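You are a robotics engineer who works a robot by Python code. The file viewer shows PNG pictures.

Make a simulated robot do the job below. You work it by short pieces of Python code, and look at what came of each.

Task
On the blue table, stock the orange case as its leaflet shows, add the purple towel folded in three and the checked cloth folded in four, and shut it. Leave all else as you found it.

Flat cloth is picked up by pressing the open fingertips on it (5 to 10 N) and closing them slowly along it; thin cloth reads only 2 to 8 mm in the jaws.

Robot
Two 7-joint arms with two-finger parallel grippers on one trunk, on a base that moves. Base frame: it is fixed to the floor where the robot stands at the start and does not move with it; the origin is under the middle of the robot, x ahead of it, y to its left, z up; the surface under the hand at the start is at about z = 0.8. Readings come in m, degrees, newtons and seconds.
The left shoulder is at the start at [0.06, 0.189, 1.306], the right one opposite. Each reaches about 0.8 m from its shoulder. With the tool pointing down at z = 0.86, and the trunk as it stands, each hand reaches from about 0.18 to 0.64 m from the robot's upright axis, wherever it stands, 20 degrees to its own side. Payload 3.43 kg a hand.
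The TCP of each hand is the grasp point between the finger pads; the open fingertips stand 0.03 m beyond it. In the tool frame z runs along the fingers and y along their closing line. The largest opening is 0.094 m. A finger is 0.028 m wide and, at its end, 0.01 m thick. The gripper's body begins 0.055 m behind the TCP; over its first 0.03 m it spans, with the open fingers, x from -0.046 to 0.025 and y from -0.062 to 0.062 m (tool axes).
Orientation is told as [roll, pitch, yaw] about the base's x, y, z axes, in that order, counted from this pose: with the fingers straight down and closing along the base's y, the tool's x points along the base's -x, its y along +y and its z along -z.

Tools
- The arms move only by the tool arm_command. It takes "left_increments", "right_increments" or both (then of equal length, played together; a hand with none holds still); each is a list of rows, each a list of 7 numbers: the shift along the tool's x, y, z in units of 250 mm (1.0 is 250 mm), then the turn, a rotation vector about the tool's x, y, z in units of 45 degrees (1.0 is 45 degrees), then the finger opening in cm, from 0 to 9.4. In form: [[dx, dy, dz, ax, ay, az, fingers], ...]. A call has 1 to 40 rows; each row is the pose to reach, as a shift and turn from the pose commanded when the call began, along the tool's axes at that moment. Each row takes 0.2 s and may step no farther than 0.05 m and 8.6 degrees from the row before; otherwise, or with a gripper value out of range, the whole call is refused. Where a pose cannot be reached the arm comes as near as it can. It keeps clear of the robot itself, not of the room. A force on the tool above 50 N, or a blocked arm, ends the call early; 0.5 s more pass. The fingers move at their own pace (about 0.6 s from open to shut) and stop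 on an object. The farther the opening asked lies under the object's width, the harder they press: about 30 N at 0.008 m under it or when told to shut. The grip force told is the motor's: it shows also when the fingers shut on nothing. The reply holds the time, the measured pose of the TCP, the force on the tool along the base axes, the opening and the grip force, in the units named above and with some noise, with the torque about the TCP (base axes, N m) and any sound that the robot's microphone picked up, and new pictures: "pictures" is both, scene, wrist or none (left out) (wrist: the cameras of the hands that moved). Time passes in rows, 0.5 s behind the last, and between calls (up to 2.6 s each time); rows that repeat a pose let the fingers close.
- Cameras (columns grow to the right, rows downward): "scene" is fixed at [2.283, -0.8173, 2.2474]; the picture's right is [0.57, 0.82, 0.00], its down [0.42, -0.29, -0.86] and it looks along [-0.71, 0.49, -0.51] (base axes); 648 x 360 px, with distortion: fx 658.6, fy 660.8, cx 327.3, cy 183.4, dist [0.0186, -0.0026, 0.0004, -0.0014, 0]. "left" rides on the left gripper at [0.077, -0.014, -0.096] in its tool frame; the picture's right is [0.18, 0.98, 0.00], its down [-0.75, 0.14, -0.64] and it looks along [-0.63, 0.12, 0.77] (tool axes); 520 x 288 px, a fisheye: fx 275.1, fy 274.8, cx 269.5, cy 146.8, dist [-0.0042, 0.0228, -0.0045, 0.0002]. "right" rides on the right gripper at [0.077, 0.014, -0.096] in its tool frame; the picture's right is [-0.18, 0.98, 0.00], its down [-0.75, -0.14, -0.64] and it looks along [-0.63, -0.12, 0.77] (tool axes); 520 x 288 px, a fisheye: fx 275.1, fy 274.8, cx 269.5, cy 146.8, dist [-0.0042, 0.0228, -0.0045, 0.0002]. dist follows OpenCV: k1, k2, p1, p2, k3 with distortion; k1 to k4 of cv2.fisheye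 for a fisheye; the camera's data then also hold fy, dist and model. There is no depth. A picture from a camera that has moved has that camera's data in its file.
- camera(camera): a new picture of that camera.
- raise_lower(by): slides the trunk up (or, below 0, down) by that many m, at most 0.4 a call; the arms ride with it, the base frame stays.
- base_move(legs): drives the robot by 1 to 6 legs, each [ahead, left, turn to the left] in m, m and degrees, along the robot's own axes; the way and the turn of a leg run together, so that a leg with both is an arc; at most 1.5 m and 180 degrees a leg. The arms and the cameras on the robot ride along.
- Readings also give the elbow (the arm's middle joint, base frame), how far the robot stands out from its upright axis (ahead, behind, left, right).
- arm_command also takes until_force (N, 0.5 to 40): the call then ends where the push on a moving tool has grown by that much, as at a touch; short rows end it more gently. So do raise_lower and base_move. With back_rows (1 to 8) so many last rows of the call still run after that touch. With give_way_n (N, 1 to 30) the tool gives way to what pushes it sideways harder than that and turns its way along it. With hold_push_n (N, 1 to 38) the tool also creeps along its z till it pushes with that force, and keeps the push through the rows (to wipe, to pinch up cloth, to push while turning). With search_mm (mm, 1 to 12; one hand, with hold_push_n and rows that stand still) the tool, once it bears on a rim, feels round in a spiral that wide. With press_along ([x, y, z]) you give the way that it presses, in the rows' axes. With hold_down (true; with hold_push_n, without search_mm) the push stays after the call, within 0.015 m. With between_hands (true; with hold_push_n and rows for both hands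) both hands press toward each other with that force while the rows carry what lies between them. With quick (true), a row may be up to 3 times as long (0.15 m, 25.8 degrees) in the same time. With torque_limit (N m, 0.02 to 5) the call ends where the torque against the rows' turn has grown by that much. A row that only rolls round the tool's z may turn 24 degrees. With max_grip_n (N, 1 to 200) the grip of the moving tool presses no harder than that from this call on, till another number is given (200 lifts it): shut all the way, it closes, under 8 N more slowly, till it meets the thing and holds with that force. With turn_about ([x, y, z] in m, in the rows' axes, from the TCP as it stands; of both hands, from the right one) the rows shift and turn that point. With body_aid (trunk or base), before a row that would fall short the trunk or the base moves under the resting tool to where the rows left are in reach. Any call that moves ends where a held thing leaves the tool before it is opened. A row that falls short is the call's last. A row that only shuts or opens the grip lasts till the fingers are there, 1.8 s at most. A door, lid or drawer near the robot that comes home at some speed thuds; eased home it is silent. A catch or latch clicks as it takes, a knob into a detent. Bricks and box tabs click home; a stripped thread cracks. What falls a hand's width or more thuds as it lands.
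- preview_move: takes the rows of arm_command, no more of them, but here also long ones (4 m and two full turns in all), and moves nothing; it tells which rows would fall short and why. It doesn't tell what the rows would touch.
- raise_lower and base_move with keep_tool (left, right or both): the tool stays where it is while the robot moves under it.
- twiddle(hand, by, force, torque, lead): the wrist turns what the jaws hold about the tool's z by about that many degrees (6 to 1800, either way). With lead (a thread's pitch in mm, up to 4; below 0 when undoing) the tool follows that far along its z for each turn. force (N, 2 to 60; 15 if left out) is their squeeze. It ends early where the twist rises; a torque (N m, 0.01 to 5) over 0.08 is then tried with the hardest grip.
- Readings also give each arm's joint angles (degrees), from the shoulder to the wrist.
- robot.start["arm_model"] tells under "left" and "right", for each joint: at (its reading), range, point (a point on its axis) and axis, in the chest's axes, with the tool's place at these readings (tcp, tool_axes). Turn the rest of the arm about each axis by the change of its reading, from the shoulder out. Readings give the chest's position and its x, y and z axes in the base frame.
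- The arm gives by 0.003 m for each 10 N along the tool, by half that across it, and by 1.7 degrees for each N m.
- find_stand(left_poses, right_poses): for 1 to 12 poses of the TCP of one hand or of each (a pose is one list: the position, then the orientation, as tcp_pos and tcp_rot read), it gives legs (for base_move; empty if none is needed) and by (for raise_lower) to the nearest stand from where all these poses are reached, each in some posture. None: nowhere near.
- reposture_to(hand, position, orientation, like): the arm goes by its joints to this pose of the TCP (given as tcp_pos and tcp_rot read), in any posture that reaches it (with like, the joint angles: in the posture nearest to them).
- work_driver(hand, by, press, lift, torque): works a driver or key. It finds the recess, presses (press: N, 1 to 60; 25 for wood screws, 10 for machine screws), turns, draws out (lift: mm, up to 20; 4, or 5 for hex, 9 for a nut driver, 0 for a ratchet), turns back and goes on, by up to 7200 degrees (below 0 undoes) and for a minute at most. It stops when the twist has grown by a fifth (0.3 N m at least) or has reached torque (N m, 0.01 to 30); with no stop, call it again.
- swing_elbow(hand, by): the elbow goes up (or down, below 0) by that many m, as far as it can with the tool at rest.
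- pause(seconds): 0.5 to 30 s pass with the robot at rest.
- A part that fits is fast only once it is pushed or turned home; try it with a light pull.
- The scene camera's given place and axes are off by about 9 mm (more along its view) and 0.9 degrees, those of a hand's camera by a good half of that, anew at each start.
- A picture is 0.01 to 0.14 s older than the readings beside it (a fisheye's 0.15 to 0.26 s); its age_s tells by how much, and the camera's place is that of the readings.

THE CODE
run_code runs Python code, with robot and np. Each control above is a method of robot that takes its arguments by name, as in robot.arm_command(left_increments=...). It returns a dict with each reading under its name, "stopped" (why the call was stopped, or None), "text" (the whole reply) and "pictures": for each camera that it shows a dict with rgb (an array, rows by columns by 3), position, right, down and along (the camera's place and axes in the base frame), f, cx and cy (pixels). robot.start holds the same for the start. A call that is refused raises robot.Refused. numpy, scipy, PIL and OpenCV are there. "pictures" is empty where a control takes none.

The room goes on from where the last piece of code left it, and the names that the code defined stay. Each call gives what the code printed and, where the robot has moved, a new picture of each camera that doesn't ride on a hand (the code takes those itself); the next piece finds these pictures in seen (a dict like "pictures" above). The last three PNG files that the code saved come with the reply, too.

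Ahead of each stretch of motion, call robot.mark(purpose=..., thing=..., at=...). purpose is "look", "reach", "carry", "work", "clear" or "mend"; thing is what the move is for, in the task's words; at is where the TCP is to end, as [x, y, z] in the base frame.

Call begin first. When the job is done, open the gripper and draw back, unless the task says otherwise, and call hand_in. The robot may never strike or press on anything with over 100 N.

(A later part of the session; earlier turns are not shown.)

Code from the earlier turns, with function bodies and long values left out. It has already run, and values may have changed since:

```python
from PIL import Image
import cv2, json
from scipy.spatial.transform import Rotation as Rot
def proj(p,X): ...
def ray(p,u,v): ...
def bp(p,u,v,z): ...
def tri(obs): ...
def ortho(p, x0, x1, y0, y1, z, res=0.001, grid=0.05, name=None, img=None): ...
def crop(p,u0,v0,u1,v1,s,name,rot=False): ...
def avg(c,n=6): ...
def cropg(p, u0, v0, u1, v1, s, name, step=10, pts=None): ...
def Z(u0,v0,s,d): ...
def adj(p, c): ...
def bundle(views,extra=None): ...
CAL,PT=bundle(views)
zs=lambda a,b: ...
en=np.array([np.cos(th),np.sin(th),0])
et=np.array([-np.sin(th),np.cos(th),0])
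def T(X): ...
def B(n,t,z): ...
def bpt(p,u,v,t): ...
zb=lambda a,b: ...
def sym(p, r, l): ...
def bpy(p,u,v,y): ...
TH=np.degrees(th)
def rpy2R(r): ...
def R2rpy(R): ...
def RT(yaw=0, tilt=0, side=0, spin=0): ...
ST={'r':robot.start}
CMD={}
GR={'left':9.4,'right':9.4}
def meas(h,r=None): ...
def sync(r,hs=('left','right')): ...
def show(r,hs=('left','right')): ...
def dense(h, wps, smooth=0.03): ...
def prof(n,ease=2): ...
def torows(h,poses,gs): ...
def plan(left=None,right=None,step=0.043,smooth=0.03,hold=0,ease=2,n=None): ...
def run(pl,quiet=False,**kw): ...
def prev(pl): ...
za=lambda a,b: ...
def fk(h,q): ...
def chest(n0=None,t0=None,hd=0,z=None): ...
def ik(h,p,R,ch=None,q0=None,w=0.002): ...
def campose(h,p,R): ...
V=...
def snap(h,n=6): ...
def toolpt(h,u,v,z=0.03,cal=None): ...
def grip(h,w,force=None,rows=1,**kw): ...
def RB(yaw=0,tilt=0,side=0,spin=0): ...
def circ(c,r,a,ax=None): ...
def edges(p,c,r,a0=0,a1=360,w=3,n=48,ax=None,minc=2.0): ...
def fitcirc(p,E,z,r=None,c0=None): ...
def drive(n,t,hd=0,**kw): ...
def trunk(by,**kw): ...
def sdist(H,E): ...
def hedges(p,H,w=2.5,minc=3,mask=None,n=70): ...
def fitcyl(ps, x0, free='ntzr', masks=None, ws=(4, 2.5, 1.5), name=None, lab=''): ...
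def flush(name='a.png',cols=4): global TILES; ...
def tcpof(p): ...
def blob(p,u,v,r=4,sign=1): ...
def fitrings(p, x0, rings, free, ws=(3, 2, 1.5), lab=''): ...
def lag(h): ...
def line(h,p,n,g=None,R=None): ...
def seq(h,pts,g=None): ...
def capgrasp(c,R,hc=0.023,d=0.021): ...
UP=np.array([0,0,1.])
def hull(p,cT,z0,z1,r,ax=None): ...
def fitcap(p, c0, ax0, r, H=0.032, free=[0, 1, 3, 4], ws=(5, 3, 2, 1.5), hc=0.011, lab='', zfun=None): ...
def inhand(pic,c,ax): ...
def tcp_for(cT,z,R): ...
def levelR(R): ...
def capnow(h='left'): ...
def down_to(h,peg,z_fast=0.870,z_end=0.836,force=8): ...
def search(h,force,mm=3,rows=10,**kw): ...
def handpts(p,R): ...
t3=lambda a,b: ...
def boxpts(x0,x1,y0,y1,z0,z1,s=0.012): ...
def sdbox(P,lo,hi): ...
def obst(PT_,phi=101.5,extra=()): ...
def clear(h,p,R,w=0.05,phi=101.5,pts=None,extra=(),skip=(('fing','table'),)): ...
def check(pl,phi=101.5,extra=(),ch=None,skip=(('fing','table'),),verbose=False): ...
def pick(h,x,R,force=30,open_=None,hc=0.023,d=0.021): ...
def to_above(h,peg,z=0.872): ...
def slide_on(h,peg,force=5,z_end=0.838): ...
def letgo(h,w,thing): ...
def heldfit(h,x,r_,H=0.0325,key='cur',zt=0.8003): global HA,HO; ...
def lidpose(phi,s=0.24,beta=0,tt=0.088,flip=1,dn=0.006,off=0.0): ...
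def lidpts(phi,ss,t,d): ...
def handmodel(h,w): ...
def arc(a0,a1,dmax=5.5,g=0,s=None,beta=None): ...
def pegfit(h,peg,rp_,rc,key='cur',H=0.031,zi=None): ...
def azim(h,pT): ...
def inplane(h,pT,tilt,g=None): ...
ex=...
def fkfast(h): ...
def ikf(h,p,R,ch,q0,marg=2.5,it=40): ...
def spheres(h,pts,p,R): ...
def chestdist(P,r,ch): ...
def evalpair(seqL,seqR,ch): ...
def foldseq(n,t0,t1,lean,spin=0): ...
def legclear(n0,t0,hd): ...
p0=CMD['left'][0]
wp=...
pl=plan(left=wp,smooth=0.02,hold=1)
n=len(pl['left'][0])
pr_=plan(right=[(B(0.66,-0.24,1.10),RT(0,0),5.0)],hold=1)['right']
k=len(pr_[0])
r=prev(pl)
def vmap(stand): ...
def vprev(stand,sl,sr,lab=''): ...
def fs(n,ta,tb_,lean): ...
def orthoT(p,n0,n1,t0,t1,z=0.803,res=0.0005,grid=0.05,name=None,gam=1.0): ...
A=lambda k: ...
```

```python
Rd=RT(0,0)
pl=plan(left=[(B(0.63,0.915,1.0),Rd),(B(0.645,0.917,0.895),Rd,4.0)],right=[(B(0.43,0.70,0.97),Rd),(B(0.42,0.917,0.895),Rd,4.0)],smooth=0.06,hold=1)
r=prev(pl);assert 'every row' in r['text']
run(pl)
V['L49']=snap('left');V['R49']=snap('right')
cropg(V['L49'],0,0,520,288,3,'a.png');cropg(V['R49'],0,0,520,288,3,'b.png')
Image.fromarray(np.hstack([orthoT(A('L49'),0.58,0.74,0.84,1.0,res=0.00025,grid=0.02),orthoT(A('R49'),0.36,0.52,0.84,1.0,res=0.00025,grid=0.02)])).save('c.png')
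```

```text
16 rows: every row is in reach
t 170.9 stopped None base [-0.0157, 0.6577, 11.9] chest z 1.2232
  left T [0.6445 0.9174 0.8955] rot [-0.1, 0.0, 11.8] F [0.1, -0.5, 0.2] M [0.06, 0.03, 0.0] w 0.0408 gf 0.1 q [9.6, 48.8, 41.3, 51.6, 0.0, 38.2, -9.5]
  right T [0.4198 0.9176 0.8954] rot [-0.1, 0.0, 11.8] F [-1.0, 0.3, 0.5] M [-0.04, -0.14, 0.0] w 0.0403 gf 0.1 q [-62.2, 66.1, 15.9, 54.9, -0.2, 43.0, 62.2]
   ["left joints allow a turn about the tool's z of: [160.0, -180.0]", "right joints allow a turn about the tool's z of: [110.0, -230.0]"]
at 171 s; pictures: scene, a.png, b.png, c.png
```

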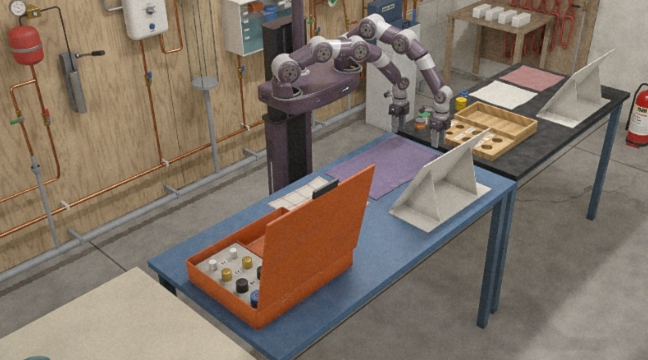

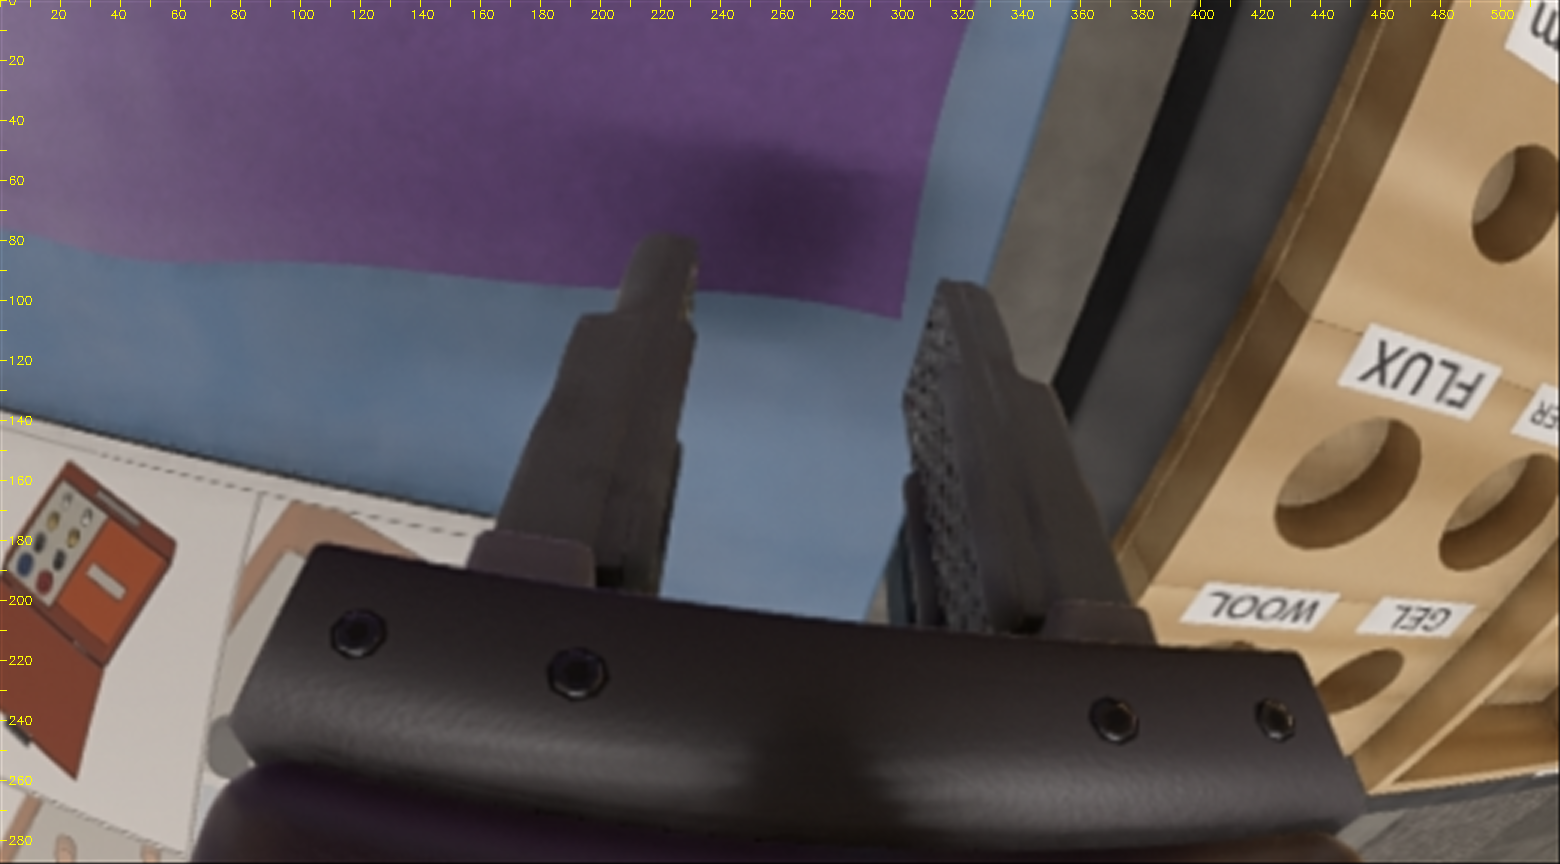

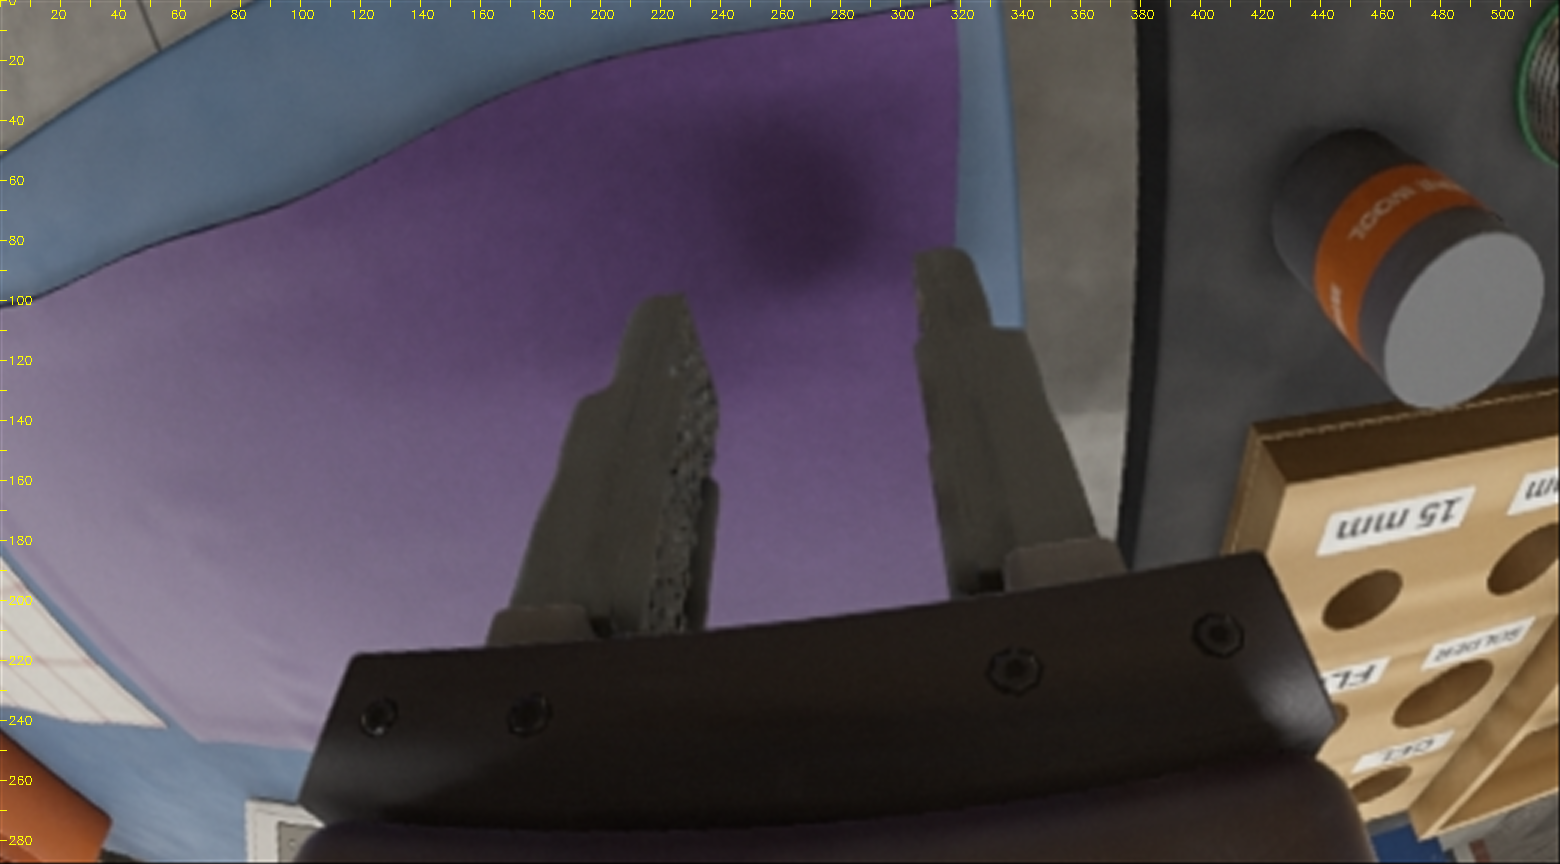

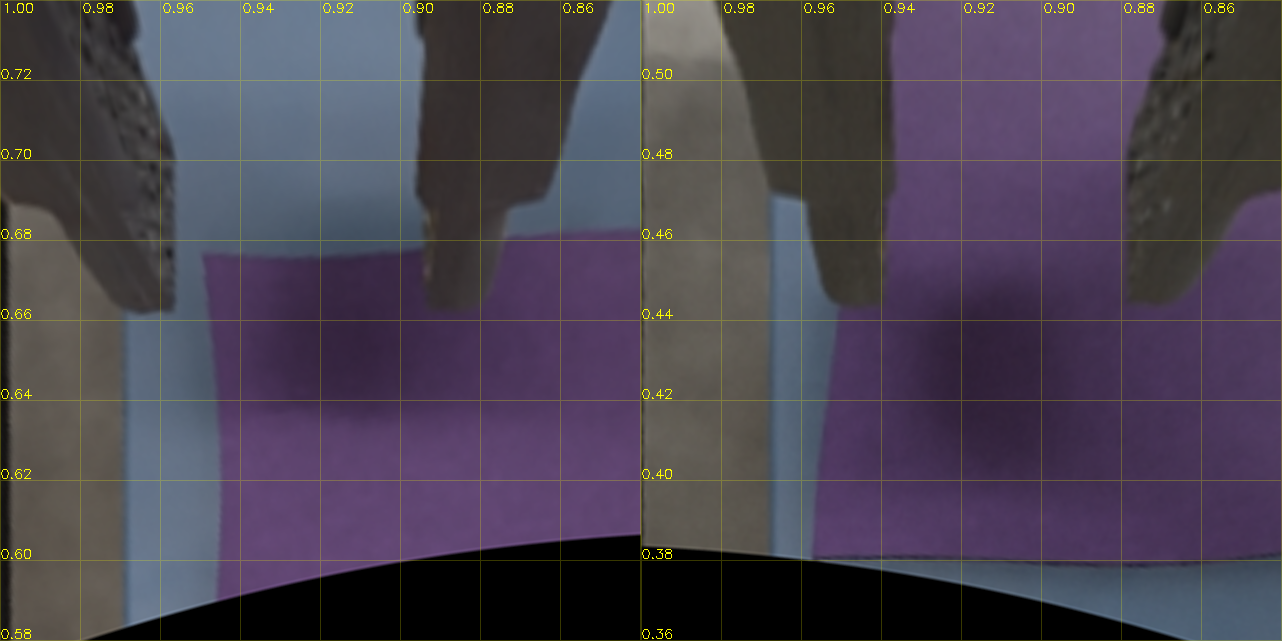

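```python
def pinch(hs,w0,shift,force=7,still=4,dw=0.6,fin=2):
    # shift: dict hand -> world vector by which the tool moves while shutting
    ws=[w0]*still+[w for w in np.arange(w0-dw,0.9,-dw)]+[0]*fin;pl={}
    for h in hs:
        p,R=CMD[h];pl[h]=([(p+shift[h]*min(1,(w0-w)/(w0-0.4)),R) for w in ws],ws)
    return run(pl,hold_push_n=force,max_grip_n=30)
robot.mark(purpose='reach',thing='purple towel',at=list(B(0.642,0.916,0.832)))
pl=plan(left=[(B(0.642,0.916,0.837),Rd,4.0)],right=[(B(0.417,0.924,0.837),Rd,4.0)],step=0.03)
run(pl)
robot.mark(purpose='work',thing='purple towel',at=list(B(0.642,0.898,0.832)))
r=pinch(['left','right'],4.0,{h:-0.016*et for h in CMD})
V['L50']=snap('left');V['R50']=snap('right')
cropg(V['L50'],100,0,440,220,4,'a.png');cropg(V['R50'],100,0,440,220,4,'b.png');
```

```text
t 172.2 stopped None base [-0.0157, 0.6577, 11.9] chest z 1.2233
  left T [0.6412 0.9162 0.8376] rot [-0.1, 0.1, 11.8] F [0.2, -0.5, 0.2] M [0.08, 0.02, -0.01] w 0.0398 gf 0.1 q [9.6, 58.9, 40.1, 46.2, 0.0, 34.8, -9.4]
  right T [0.4183 0.9248 0.8397] rot [-0.1, -0.1, 11.7] F [0.3, -0.3, 5.7] M [-0.01, -0.11, -0.01] w 0.0403 gf 0.1 q [-62.7, 77.7, 13.3, 46.0, -0.2, 42.9, 62.9]
   ["left joints allow a turn about the tool's z of: [160.0, -180.0]", "right joints allow a turn about the tool's z of: [110.0, -230.0]"]
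t 175.2 stopped None base [-0.0157, 0.6577, 11.9] chest z 1.2234
  left T [0.6415 0.9011 0.8356] rot [0.1, -0.1, 11.9] F [-1.1, 0.9, 5.0] M [0.08, 0.03, 0.0] w 0.0044 gf 30.4 q [7.7, 58.8, 40.4, 46.6, -0.3, 34.0, -7.2]
  right T [0.4174 0.9102 0.8392] rot [0.1, -0.3, 11.7] F [-0.2, 1.4, 6.8] M [0.02, -0.14, -0.01] w 0.0044 gf 30.5 q [-62.0, 73.7, 16.5, 50.5, -0.4, 39.0, 62.3]
   ["left joints allow a turn about the tool's z of: [160.0, -180.0]", "right joints allow a turn about the tool's z of: [110.0, -230.0]"]
at 175 s; pictures: scene, a.png, b.png
```

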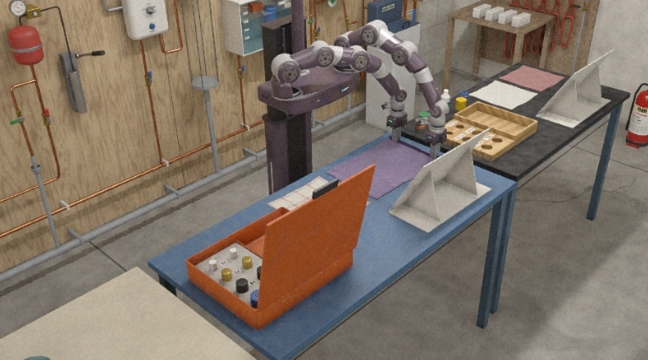

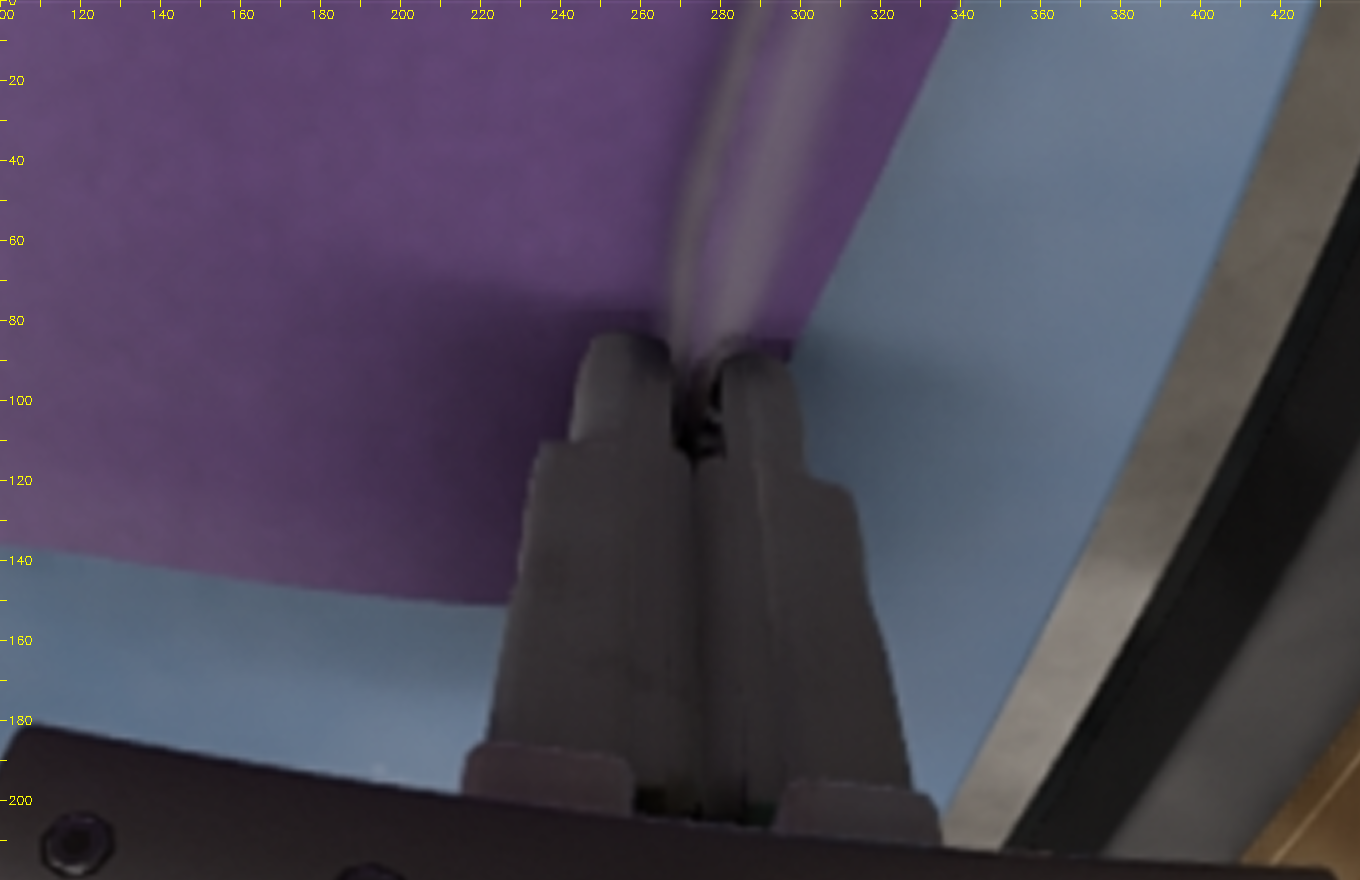

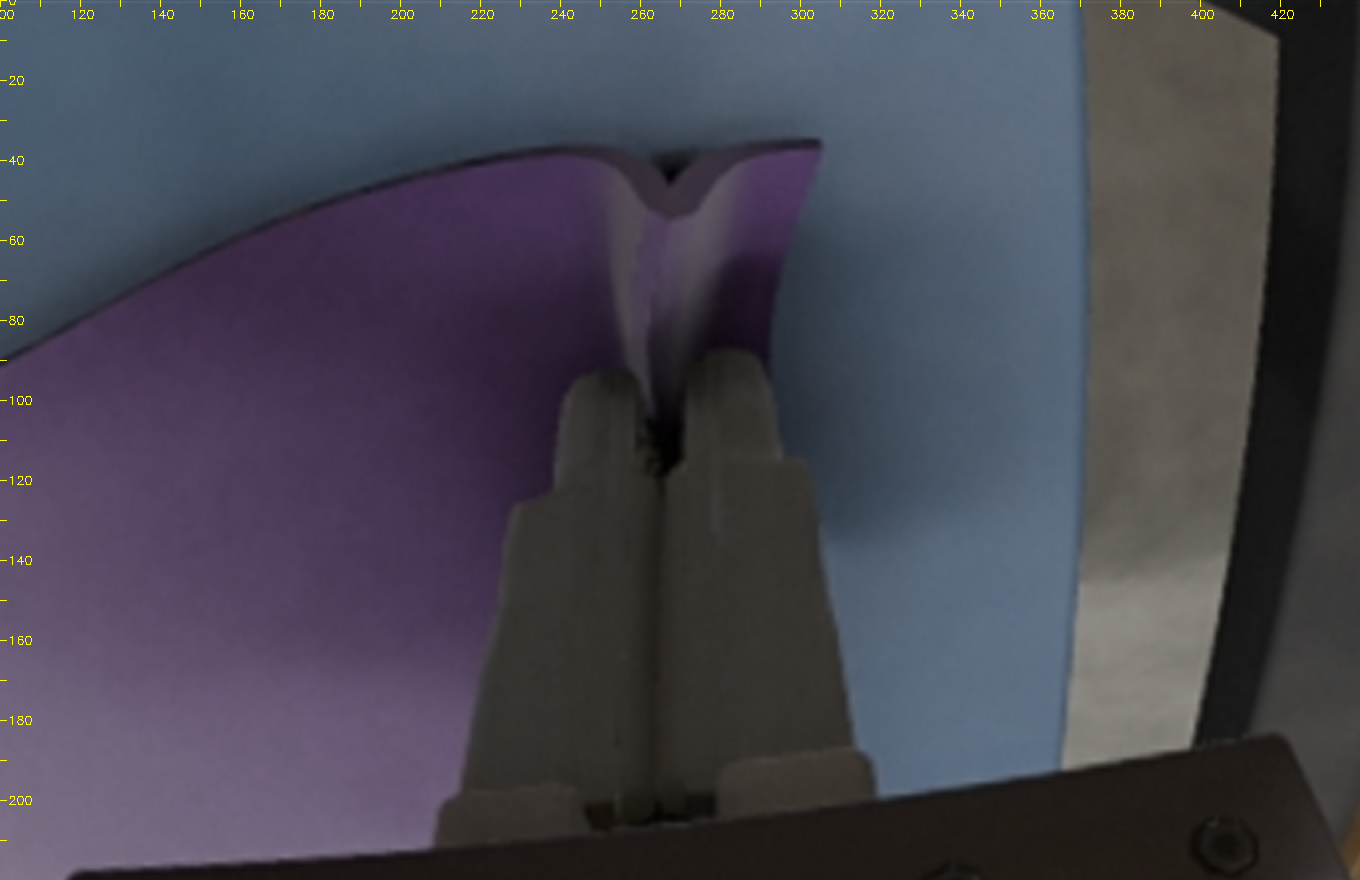

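```python
TIP=0.034
def foldwps(h,end,hend,peak,lean,axis='t'):
    p,R=CMD[h];s=T(p+TIP*R[:,2]);e=np.array([end[0],end[1],s[2]]);d=e-s;L_=np.linalg.norm(d);out=[]
    dirw=(d[0]*en+d[1]*et)/L_;rotax=np.cross(UP,dirw)
    for f,hh in [(0.06,0.52),(0.26,0.92),(0.5,1.0),(0.76,0.8),(0.94,0.42),(1,None)]:
        Rn=Rot.from_rotvec(rotax*np.radians(lean*f)).as_matrix()@R
        q=s+d*f;tip=B(q[0],q[1],s[2]+(hend if hh is None else max(hh*peak,hend)));out.append((tip-TIP*Rn[:,2],Rn,0))
    return out
pl=plan(left=foldwps('left',(0.6415,0.684),0.012,0.082,15),right=foldwps('right',(0.4174,0.677),0.012,0.082,15),step=0.028,smooth=0.012,hold=1)
print(T(pl['left'][0][-1][0]),T(pl['left'][0][-1][1][:,2]))
r=prev(pl);assert 'every row' in r['text']
robot.mark(purpose='work',thing='purple towel',at=list(pl['left'][0][-1][0]))
run(pl)
V['L51']=snap('left');V['R51']=snap('right');V['S51']=snap('scene')
cropg(V['L51'],0,0,520,240,3,'a.png');cropg(V['R51'],0,0,520,240,3,'b.png');cropg(V['S51'],300,90,480,220,7,'c.png');
```

```text
[0.6414 0.6751 0.8464] [ 0.0018  0.2605 -0.9655]
14 rows: every row is in reach
t 178.3 stopped None base [-0.0157, 0.6577, 11.9] chest z 1.2189
  left T [0.6396 0.6735 0.8452] rot [15.0, -0.1, 11.7] F [-1.5, -0.2, 1.2] M [-0.01, 0.05, 0.02] w 0.0044 gf 30.0 q [-25.1, 69.2, 28.2, 40.2, -17.9, 50.1, 37.6]
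  right T [0.4166 0.6654 0.849 ] rot [15.0, -0.2, 11.4] F [1.1, 0.2, 1.2] M [0.13, -0.13, -0.02] w 0.0044 gf 29.9 q [-32.9, 13.5, 90.6, 61.6, 65.5, 13.6, -30.9]
   ["left joints allow a turn about the tool's z of: [210.0, -130.0]", "right joints allow a turn about the tool's z of: [230.0, -150.0]"]
at 178 s; pictures: scene, a.png, b.png, c.png
```

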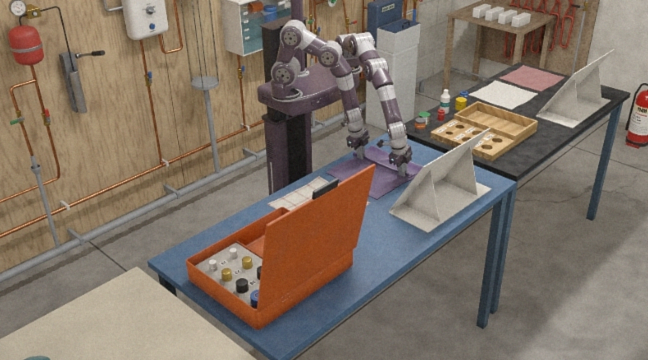

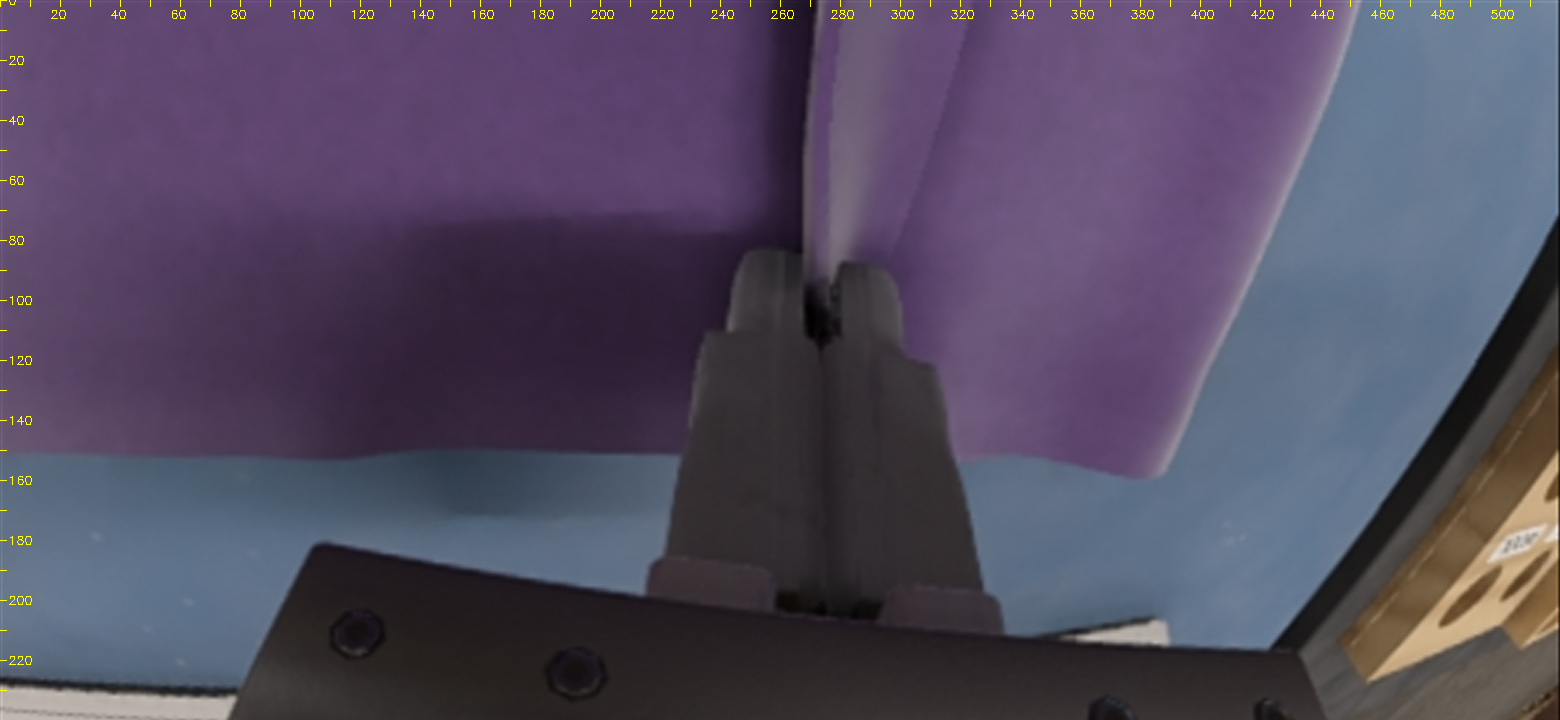

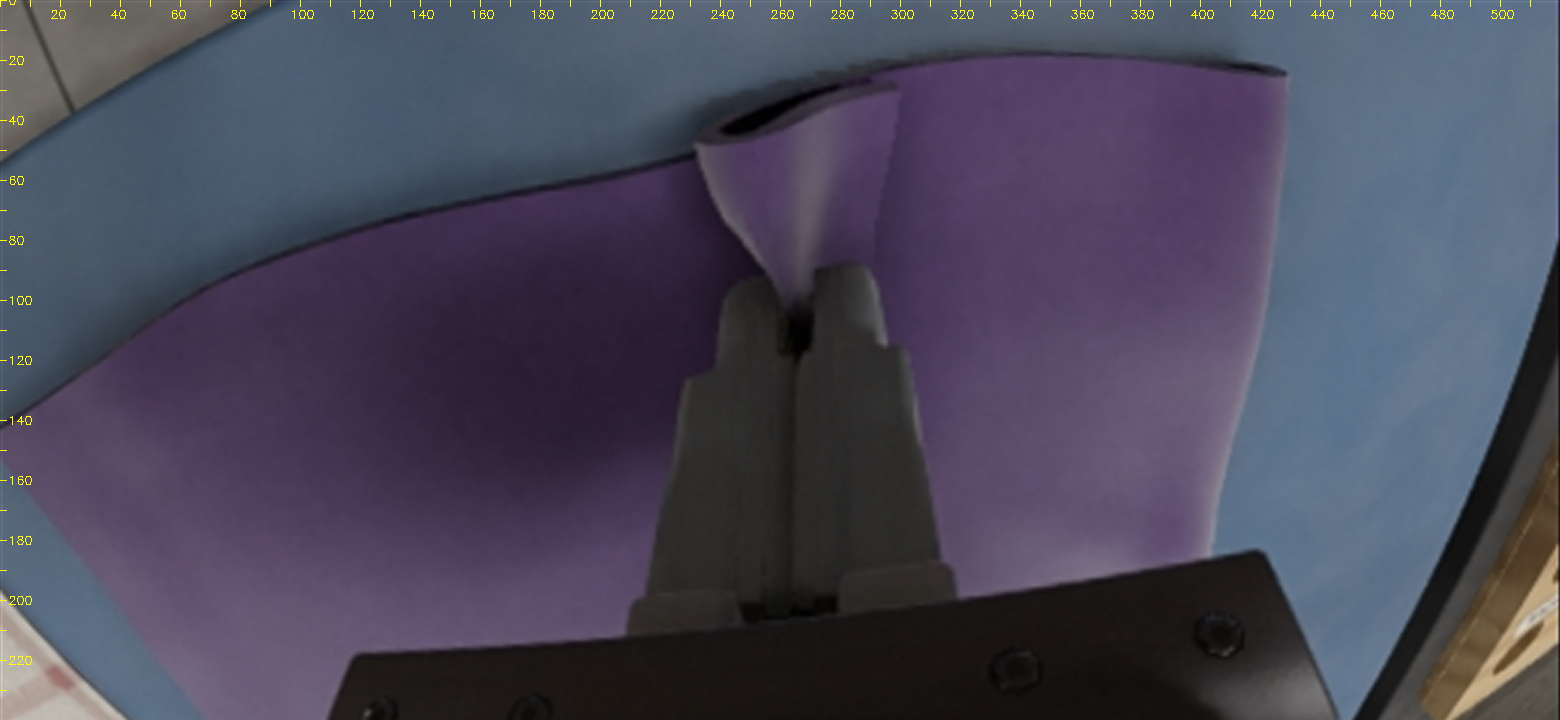

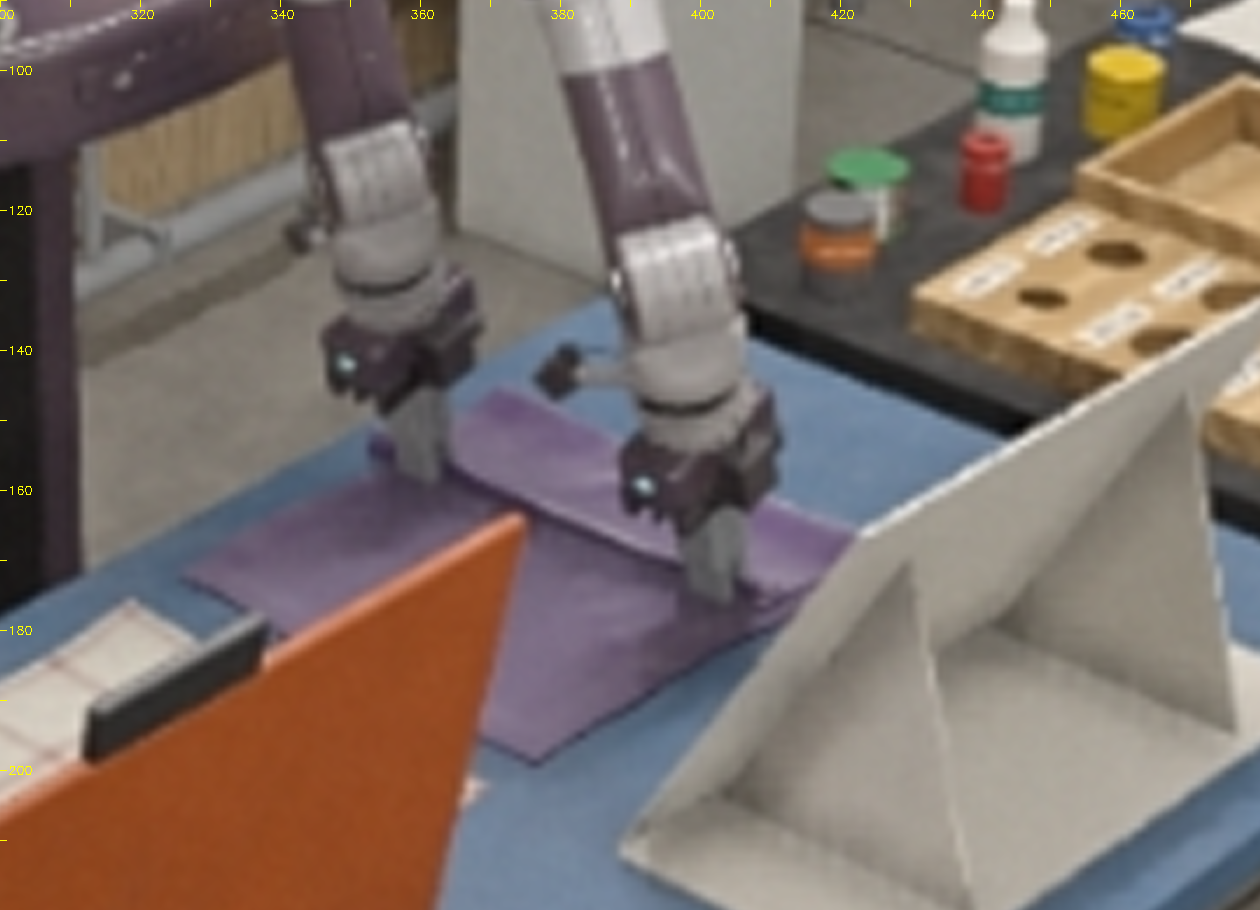

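```python
import inspect
print(CMD,GR)
for c in ('scene','left','right'):
    V['f1'+c]=snap(c)
from PIL import Image
Image.fromarray(np.vstack([V['f1left']['rgb'],V['f1right']['rgb']])).resize((1040,1152)).save('hands.png')
```

```text
{'left': (array([0.492 , 0.7907, 0.8464]), array([[-0.9786, -0.1992, -0.0509],
       [-0.2056,  0.9447,  0.2555],
       [-0.0029,  0.2605, -0.9655]])), 'right': (array([0.2738, 0.7386, 0.85  ]), array([[-0.9795, -0.1959, -0.0473],
       [-0.2014,  0.9454,  0.2562],
       [-0.0055,  0.2605, -0.9655]]))} {'left': np.float64(0.0), 'right': np.float64(0.0)}
at 178 s; pictures: hands.png
```

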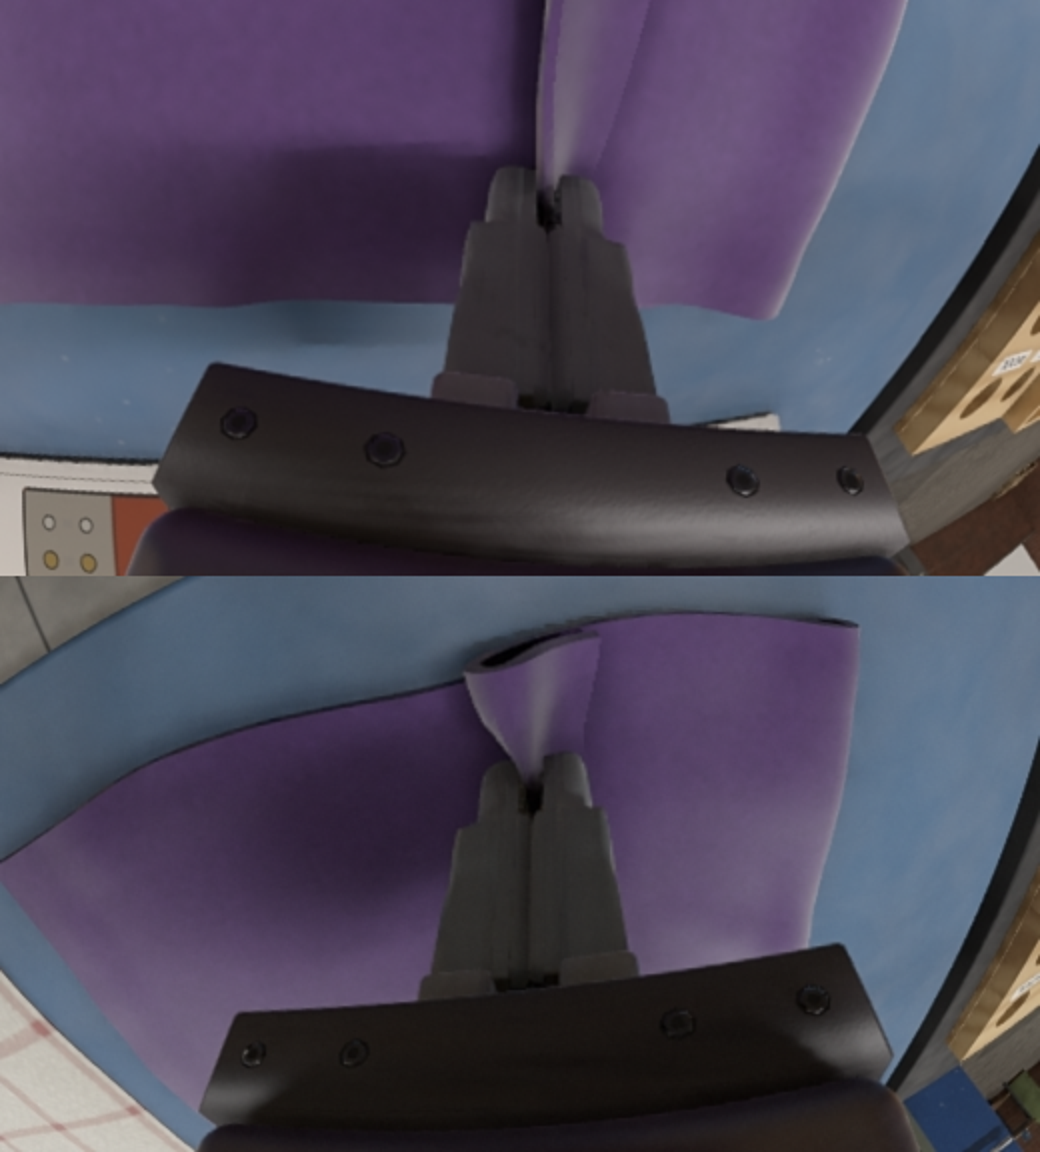

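```python
robot.mark(purpose='clear',thing='purple towel',at=list(CMD['left'][0]))
pl={h:([CMD[h]]*2,[4.5,4.5]) for h in ('left','right')}
run(pl)
for c in ('left','right'):
    V['f1b'+c]=snap(c)
Image.fromarray(np.vstack([V['f1bleft']['rgb'],V['f1bright']['rgb']])).resize((1040,1152)).save('hands.png')
```

```text
t 180.1 stopped None base [-0.0157, 0.6577, 11.9] chest z 1.2188
  left T [0.64   0.6747 0.8447] rot [15.0, 0.0, 11.7] F [0.1, 0.0, 0.6] M [-0.05, 0.03, 0.0] w 0.0445 gf 0.1 q [-25.0, 69.3, 28.2, 40.1, -17.9, 50.1, 37.4]
  right T [0.417  0.6668 0.8474] rot [15.0, -0.1, 11.4] F [-0.9, -0.5, -0.1] M [0.07, -0.12, -0.05] w 0.0445 gf 0.1 q [-33.1, 14.0, 90.4, 61.3, 65.5, 13.6, -30.7]
   ["left joints allow a turn about the tool's z of: [210.0, -130.0]", "right joints allow a turn about the tool's z of: [230.0, -150.0]"]
at 180 s; pictures: scene, hands.png
```

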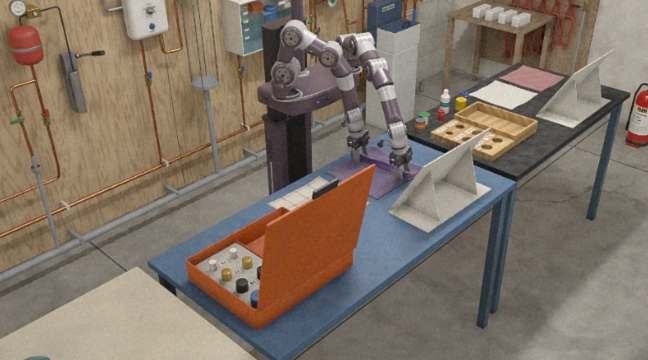

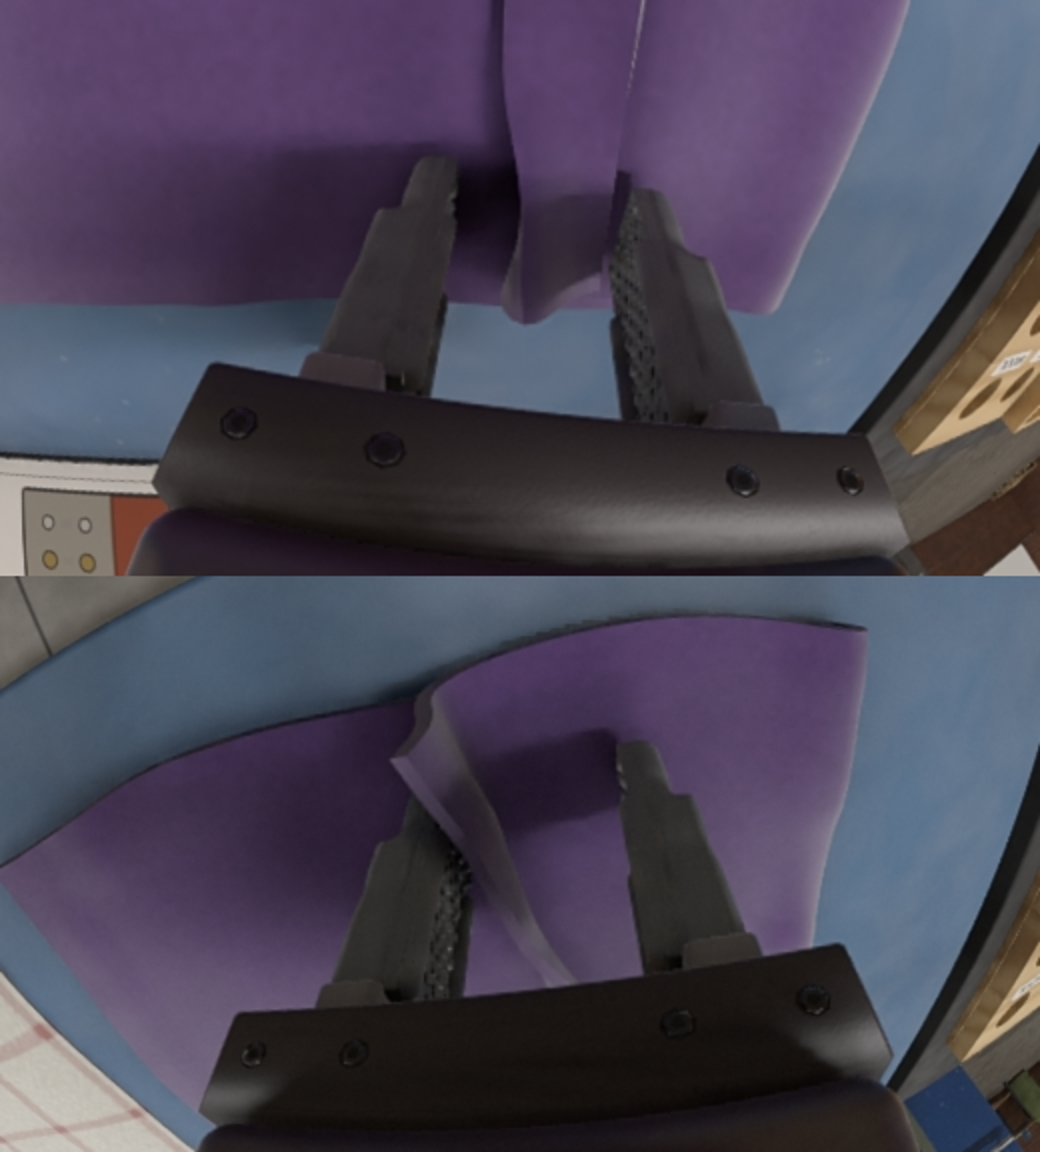

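```python
W={}
for h in ('left','right'):
    p,R=CMD[h]
    W[h]=[(p-0.035*et+0.0*UP,R,4.5),(p-0.06*et+0.012*UP,R,4.5),(p-0.075*et+0.06*UP,R,4.2)]
pl=plan(**W,step=0.025,smooth=0.015,hold=1)
r=prev(pl);print(r['text'][:600])
print([np.round(T(p),3) for p,R in pl['left'][0]])
```

```text
8 rows: left hand would fall short: row 6, 7, 8 (row 6: joint 3, 6 at its end (1 is at the shoulder); short by 0.009 m and 1.0 degrees; no clear posture reaches the last pose from here; it does with the base 0.1 m ahead and 0.0 to the left; it does with the tool turned by [-15.0, -3.0, 0.0] degrees about the base axes; with body_aid the robot looks for a place from which the rows are in reach)
left hand would fall short: row 6, 7, 8 (row 6: joint 3, 6 at its end (1 is at the shoulder); short by 0.009 m and 1.0 degrees; no clear posture reaches the last pose from here; it does with the base 0.1 m ahead and 0.0 to the left; it does with the tool turned by [-15.0, -3.0, 0.0] degrees about the base axes; with body_aid the robot looks for a place from which the rows are in reach)
[array([0.641, 0.668, 0.846]), array([0.641, 0.653, 0.846]), array([0.641, 0.631, 0.851]), array([0.641, 0.615, 0.864]), array([0.641, 0.607, 0.885]), array([0.641, 0.602, 0.9  ]), array([0.641, 0.6  , 0.906]), array([0.641, 0.6  , 0.906])]
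at 180 s; pictures: scene
```

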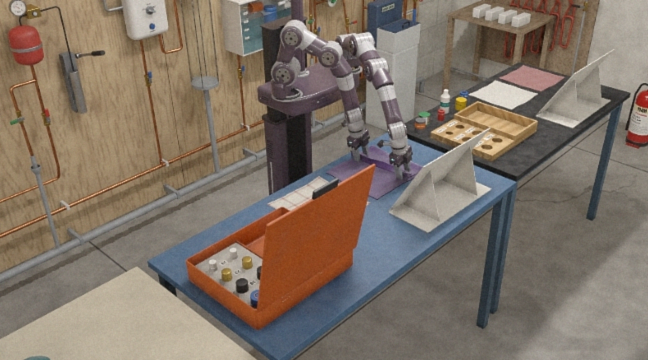

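```python
W={}
for h in ('left','right'):
    p,R=CMD[h]
    W[h]=[(p-0.035*et,R,4.5),(p-0.056*et+0.012*UP,RT(0,0,10),4.5),(p-0.07*et+0.075*UP-(0.01*en if h=='left' else 0),RT(0,0,0),4.0)]
pl=plan(**W,step=0.025,smooth=0.015,hold=1)
r=prev(pl);print(r['text'][:300])
if 'every row' in r['text']:
    robot.mark(purpose='clear',thing='purple towel',at=list(W['left'][-1][0]))
    run(pl)
    for c in ('scene','left','right'):
        V['f1c'+c]=snap(c)
    Image.fromarray(np.vstack([V['f1cleft']['rgb'],V['f1cright']['rgb']])).resize((1040,1152)).save('hands.png')
    orthoT(A('f1cscene'),0.33,0.75,0.1,0.97,z=0.805,res=0.0007,name='o.png')
```

```text
9 rows: every row is in reach
every row is in reach
t 182.2 stopped None base [-0.0157, 0.6577, 11.9] chest z 1.222
  left T [0.6298 0.6053 0.9202] rot [-0.4, 0.1, 11.3] F [0.5, -0.4, 0.1] M [0.05, 0.06, -0.01] w 0.0413 gf 0.0 q [-27.0, 57.6, 22.6, 56.5, 0.4, 43.0, 26.3]
  right T [0.4171 0.5959 0.9231] rot [-0.3, 0.2, 11.6] F [-0.4, 0.2, 0.0] M [-0.02, -0.06, -0.01] w 0.0413 gf 0.0 q [-30.0, 33.6, 27.9, 119.0, 35.6, -0.3, -5.5]
   ["left joints allow a turn about the tool's z of: [190.0, -140.0]", "right joints allow a turn about the tool's z of: [300.0, -360.0]"]
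at 182 s; pictures: scene, hands.png, o.png
```

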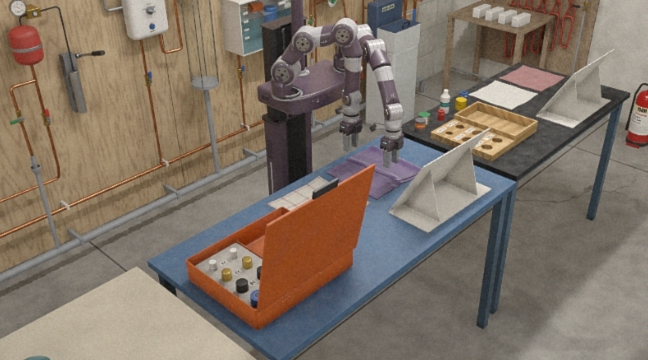

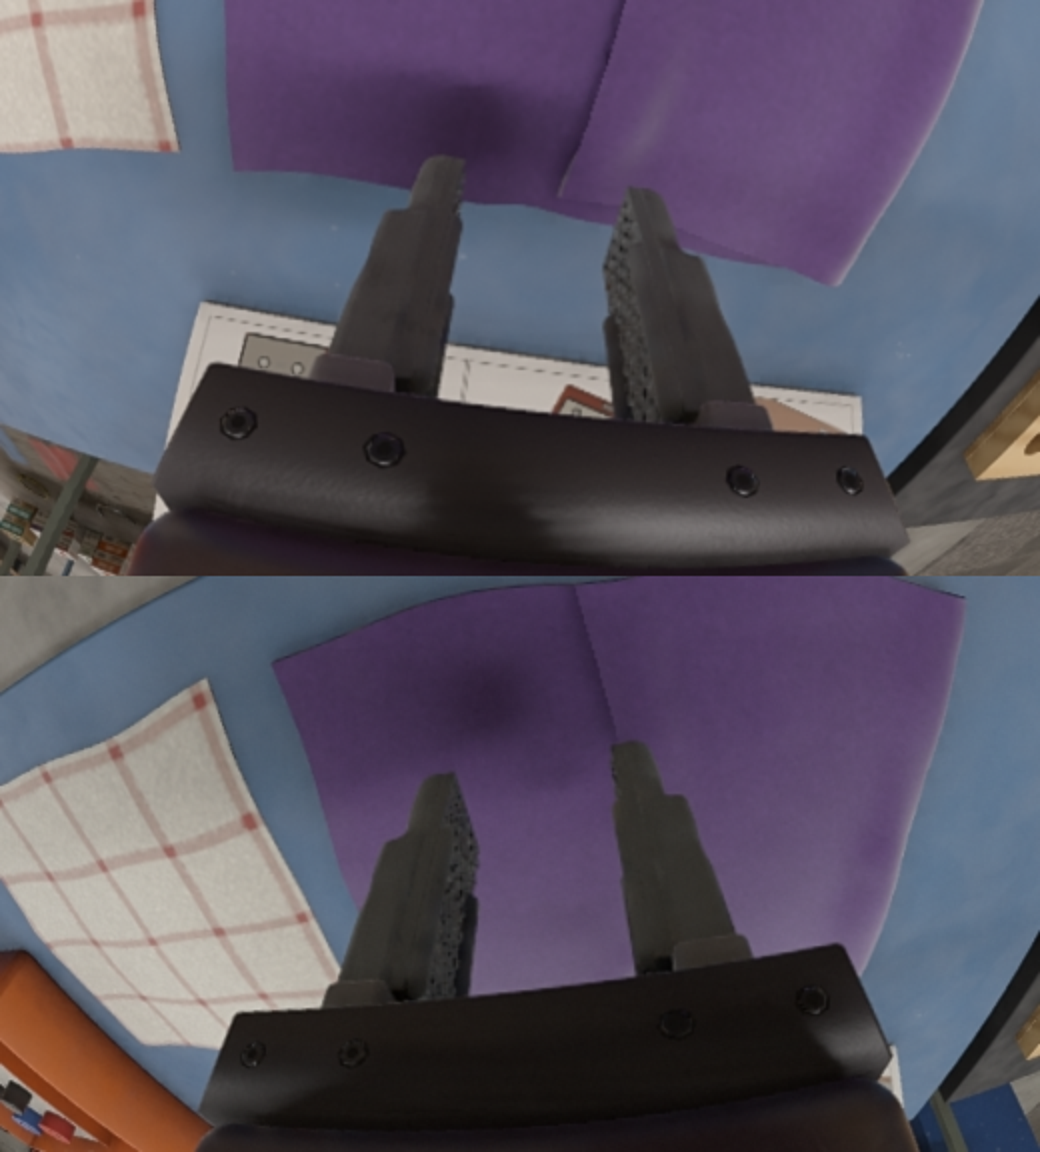

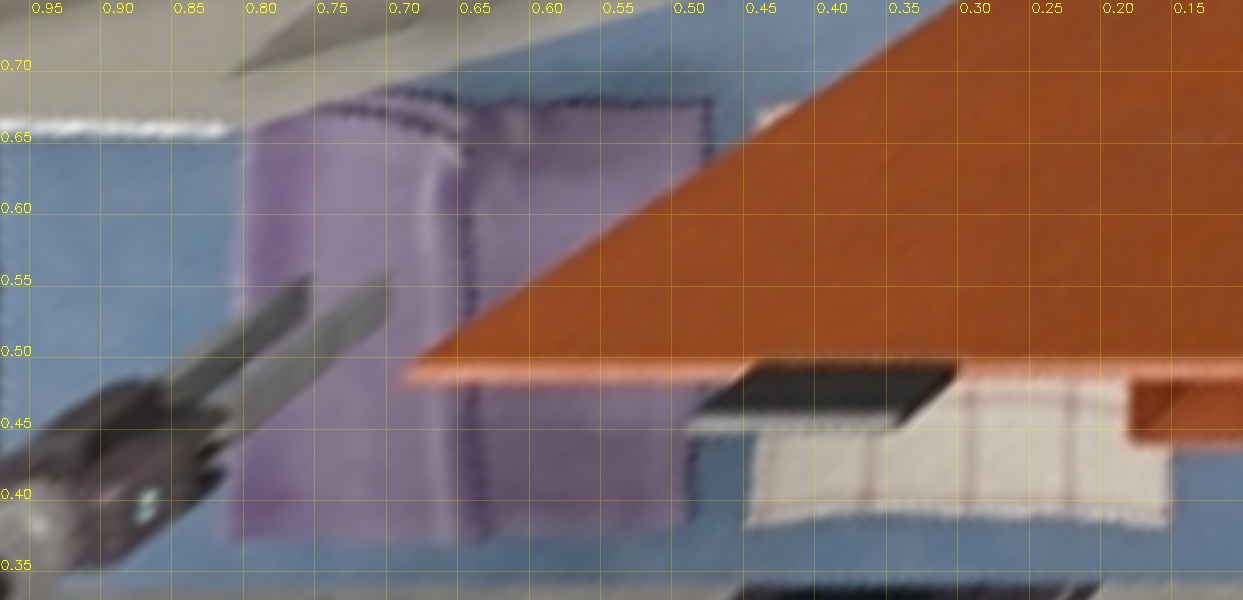

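```python
a=orthoT(A('f1cleft'),0.33,0.75,0.35,0.87,z=0.804,res=0.0007,gam=0.7)
b=orthoT(A('f1cright'),0.33,0.75,0.35,0.87,z=0.804,res=0.0007,gam=0.7)
Image.fromarray(np.hstack([a,b])).save('o.png')
```

```text
at 182 s; pictures: o.png
```

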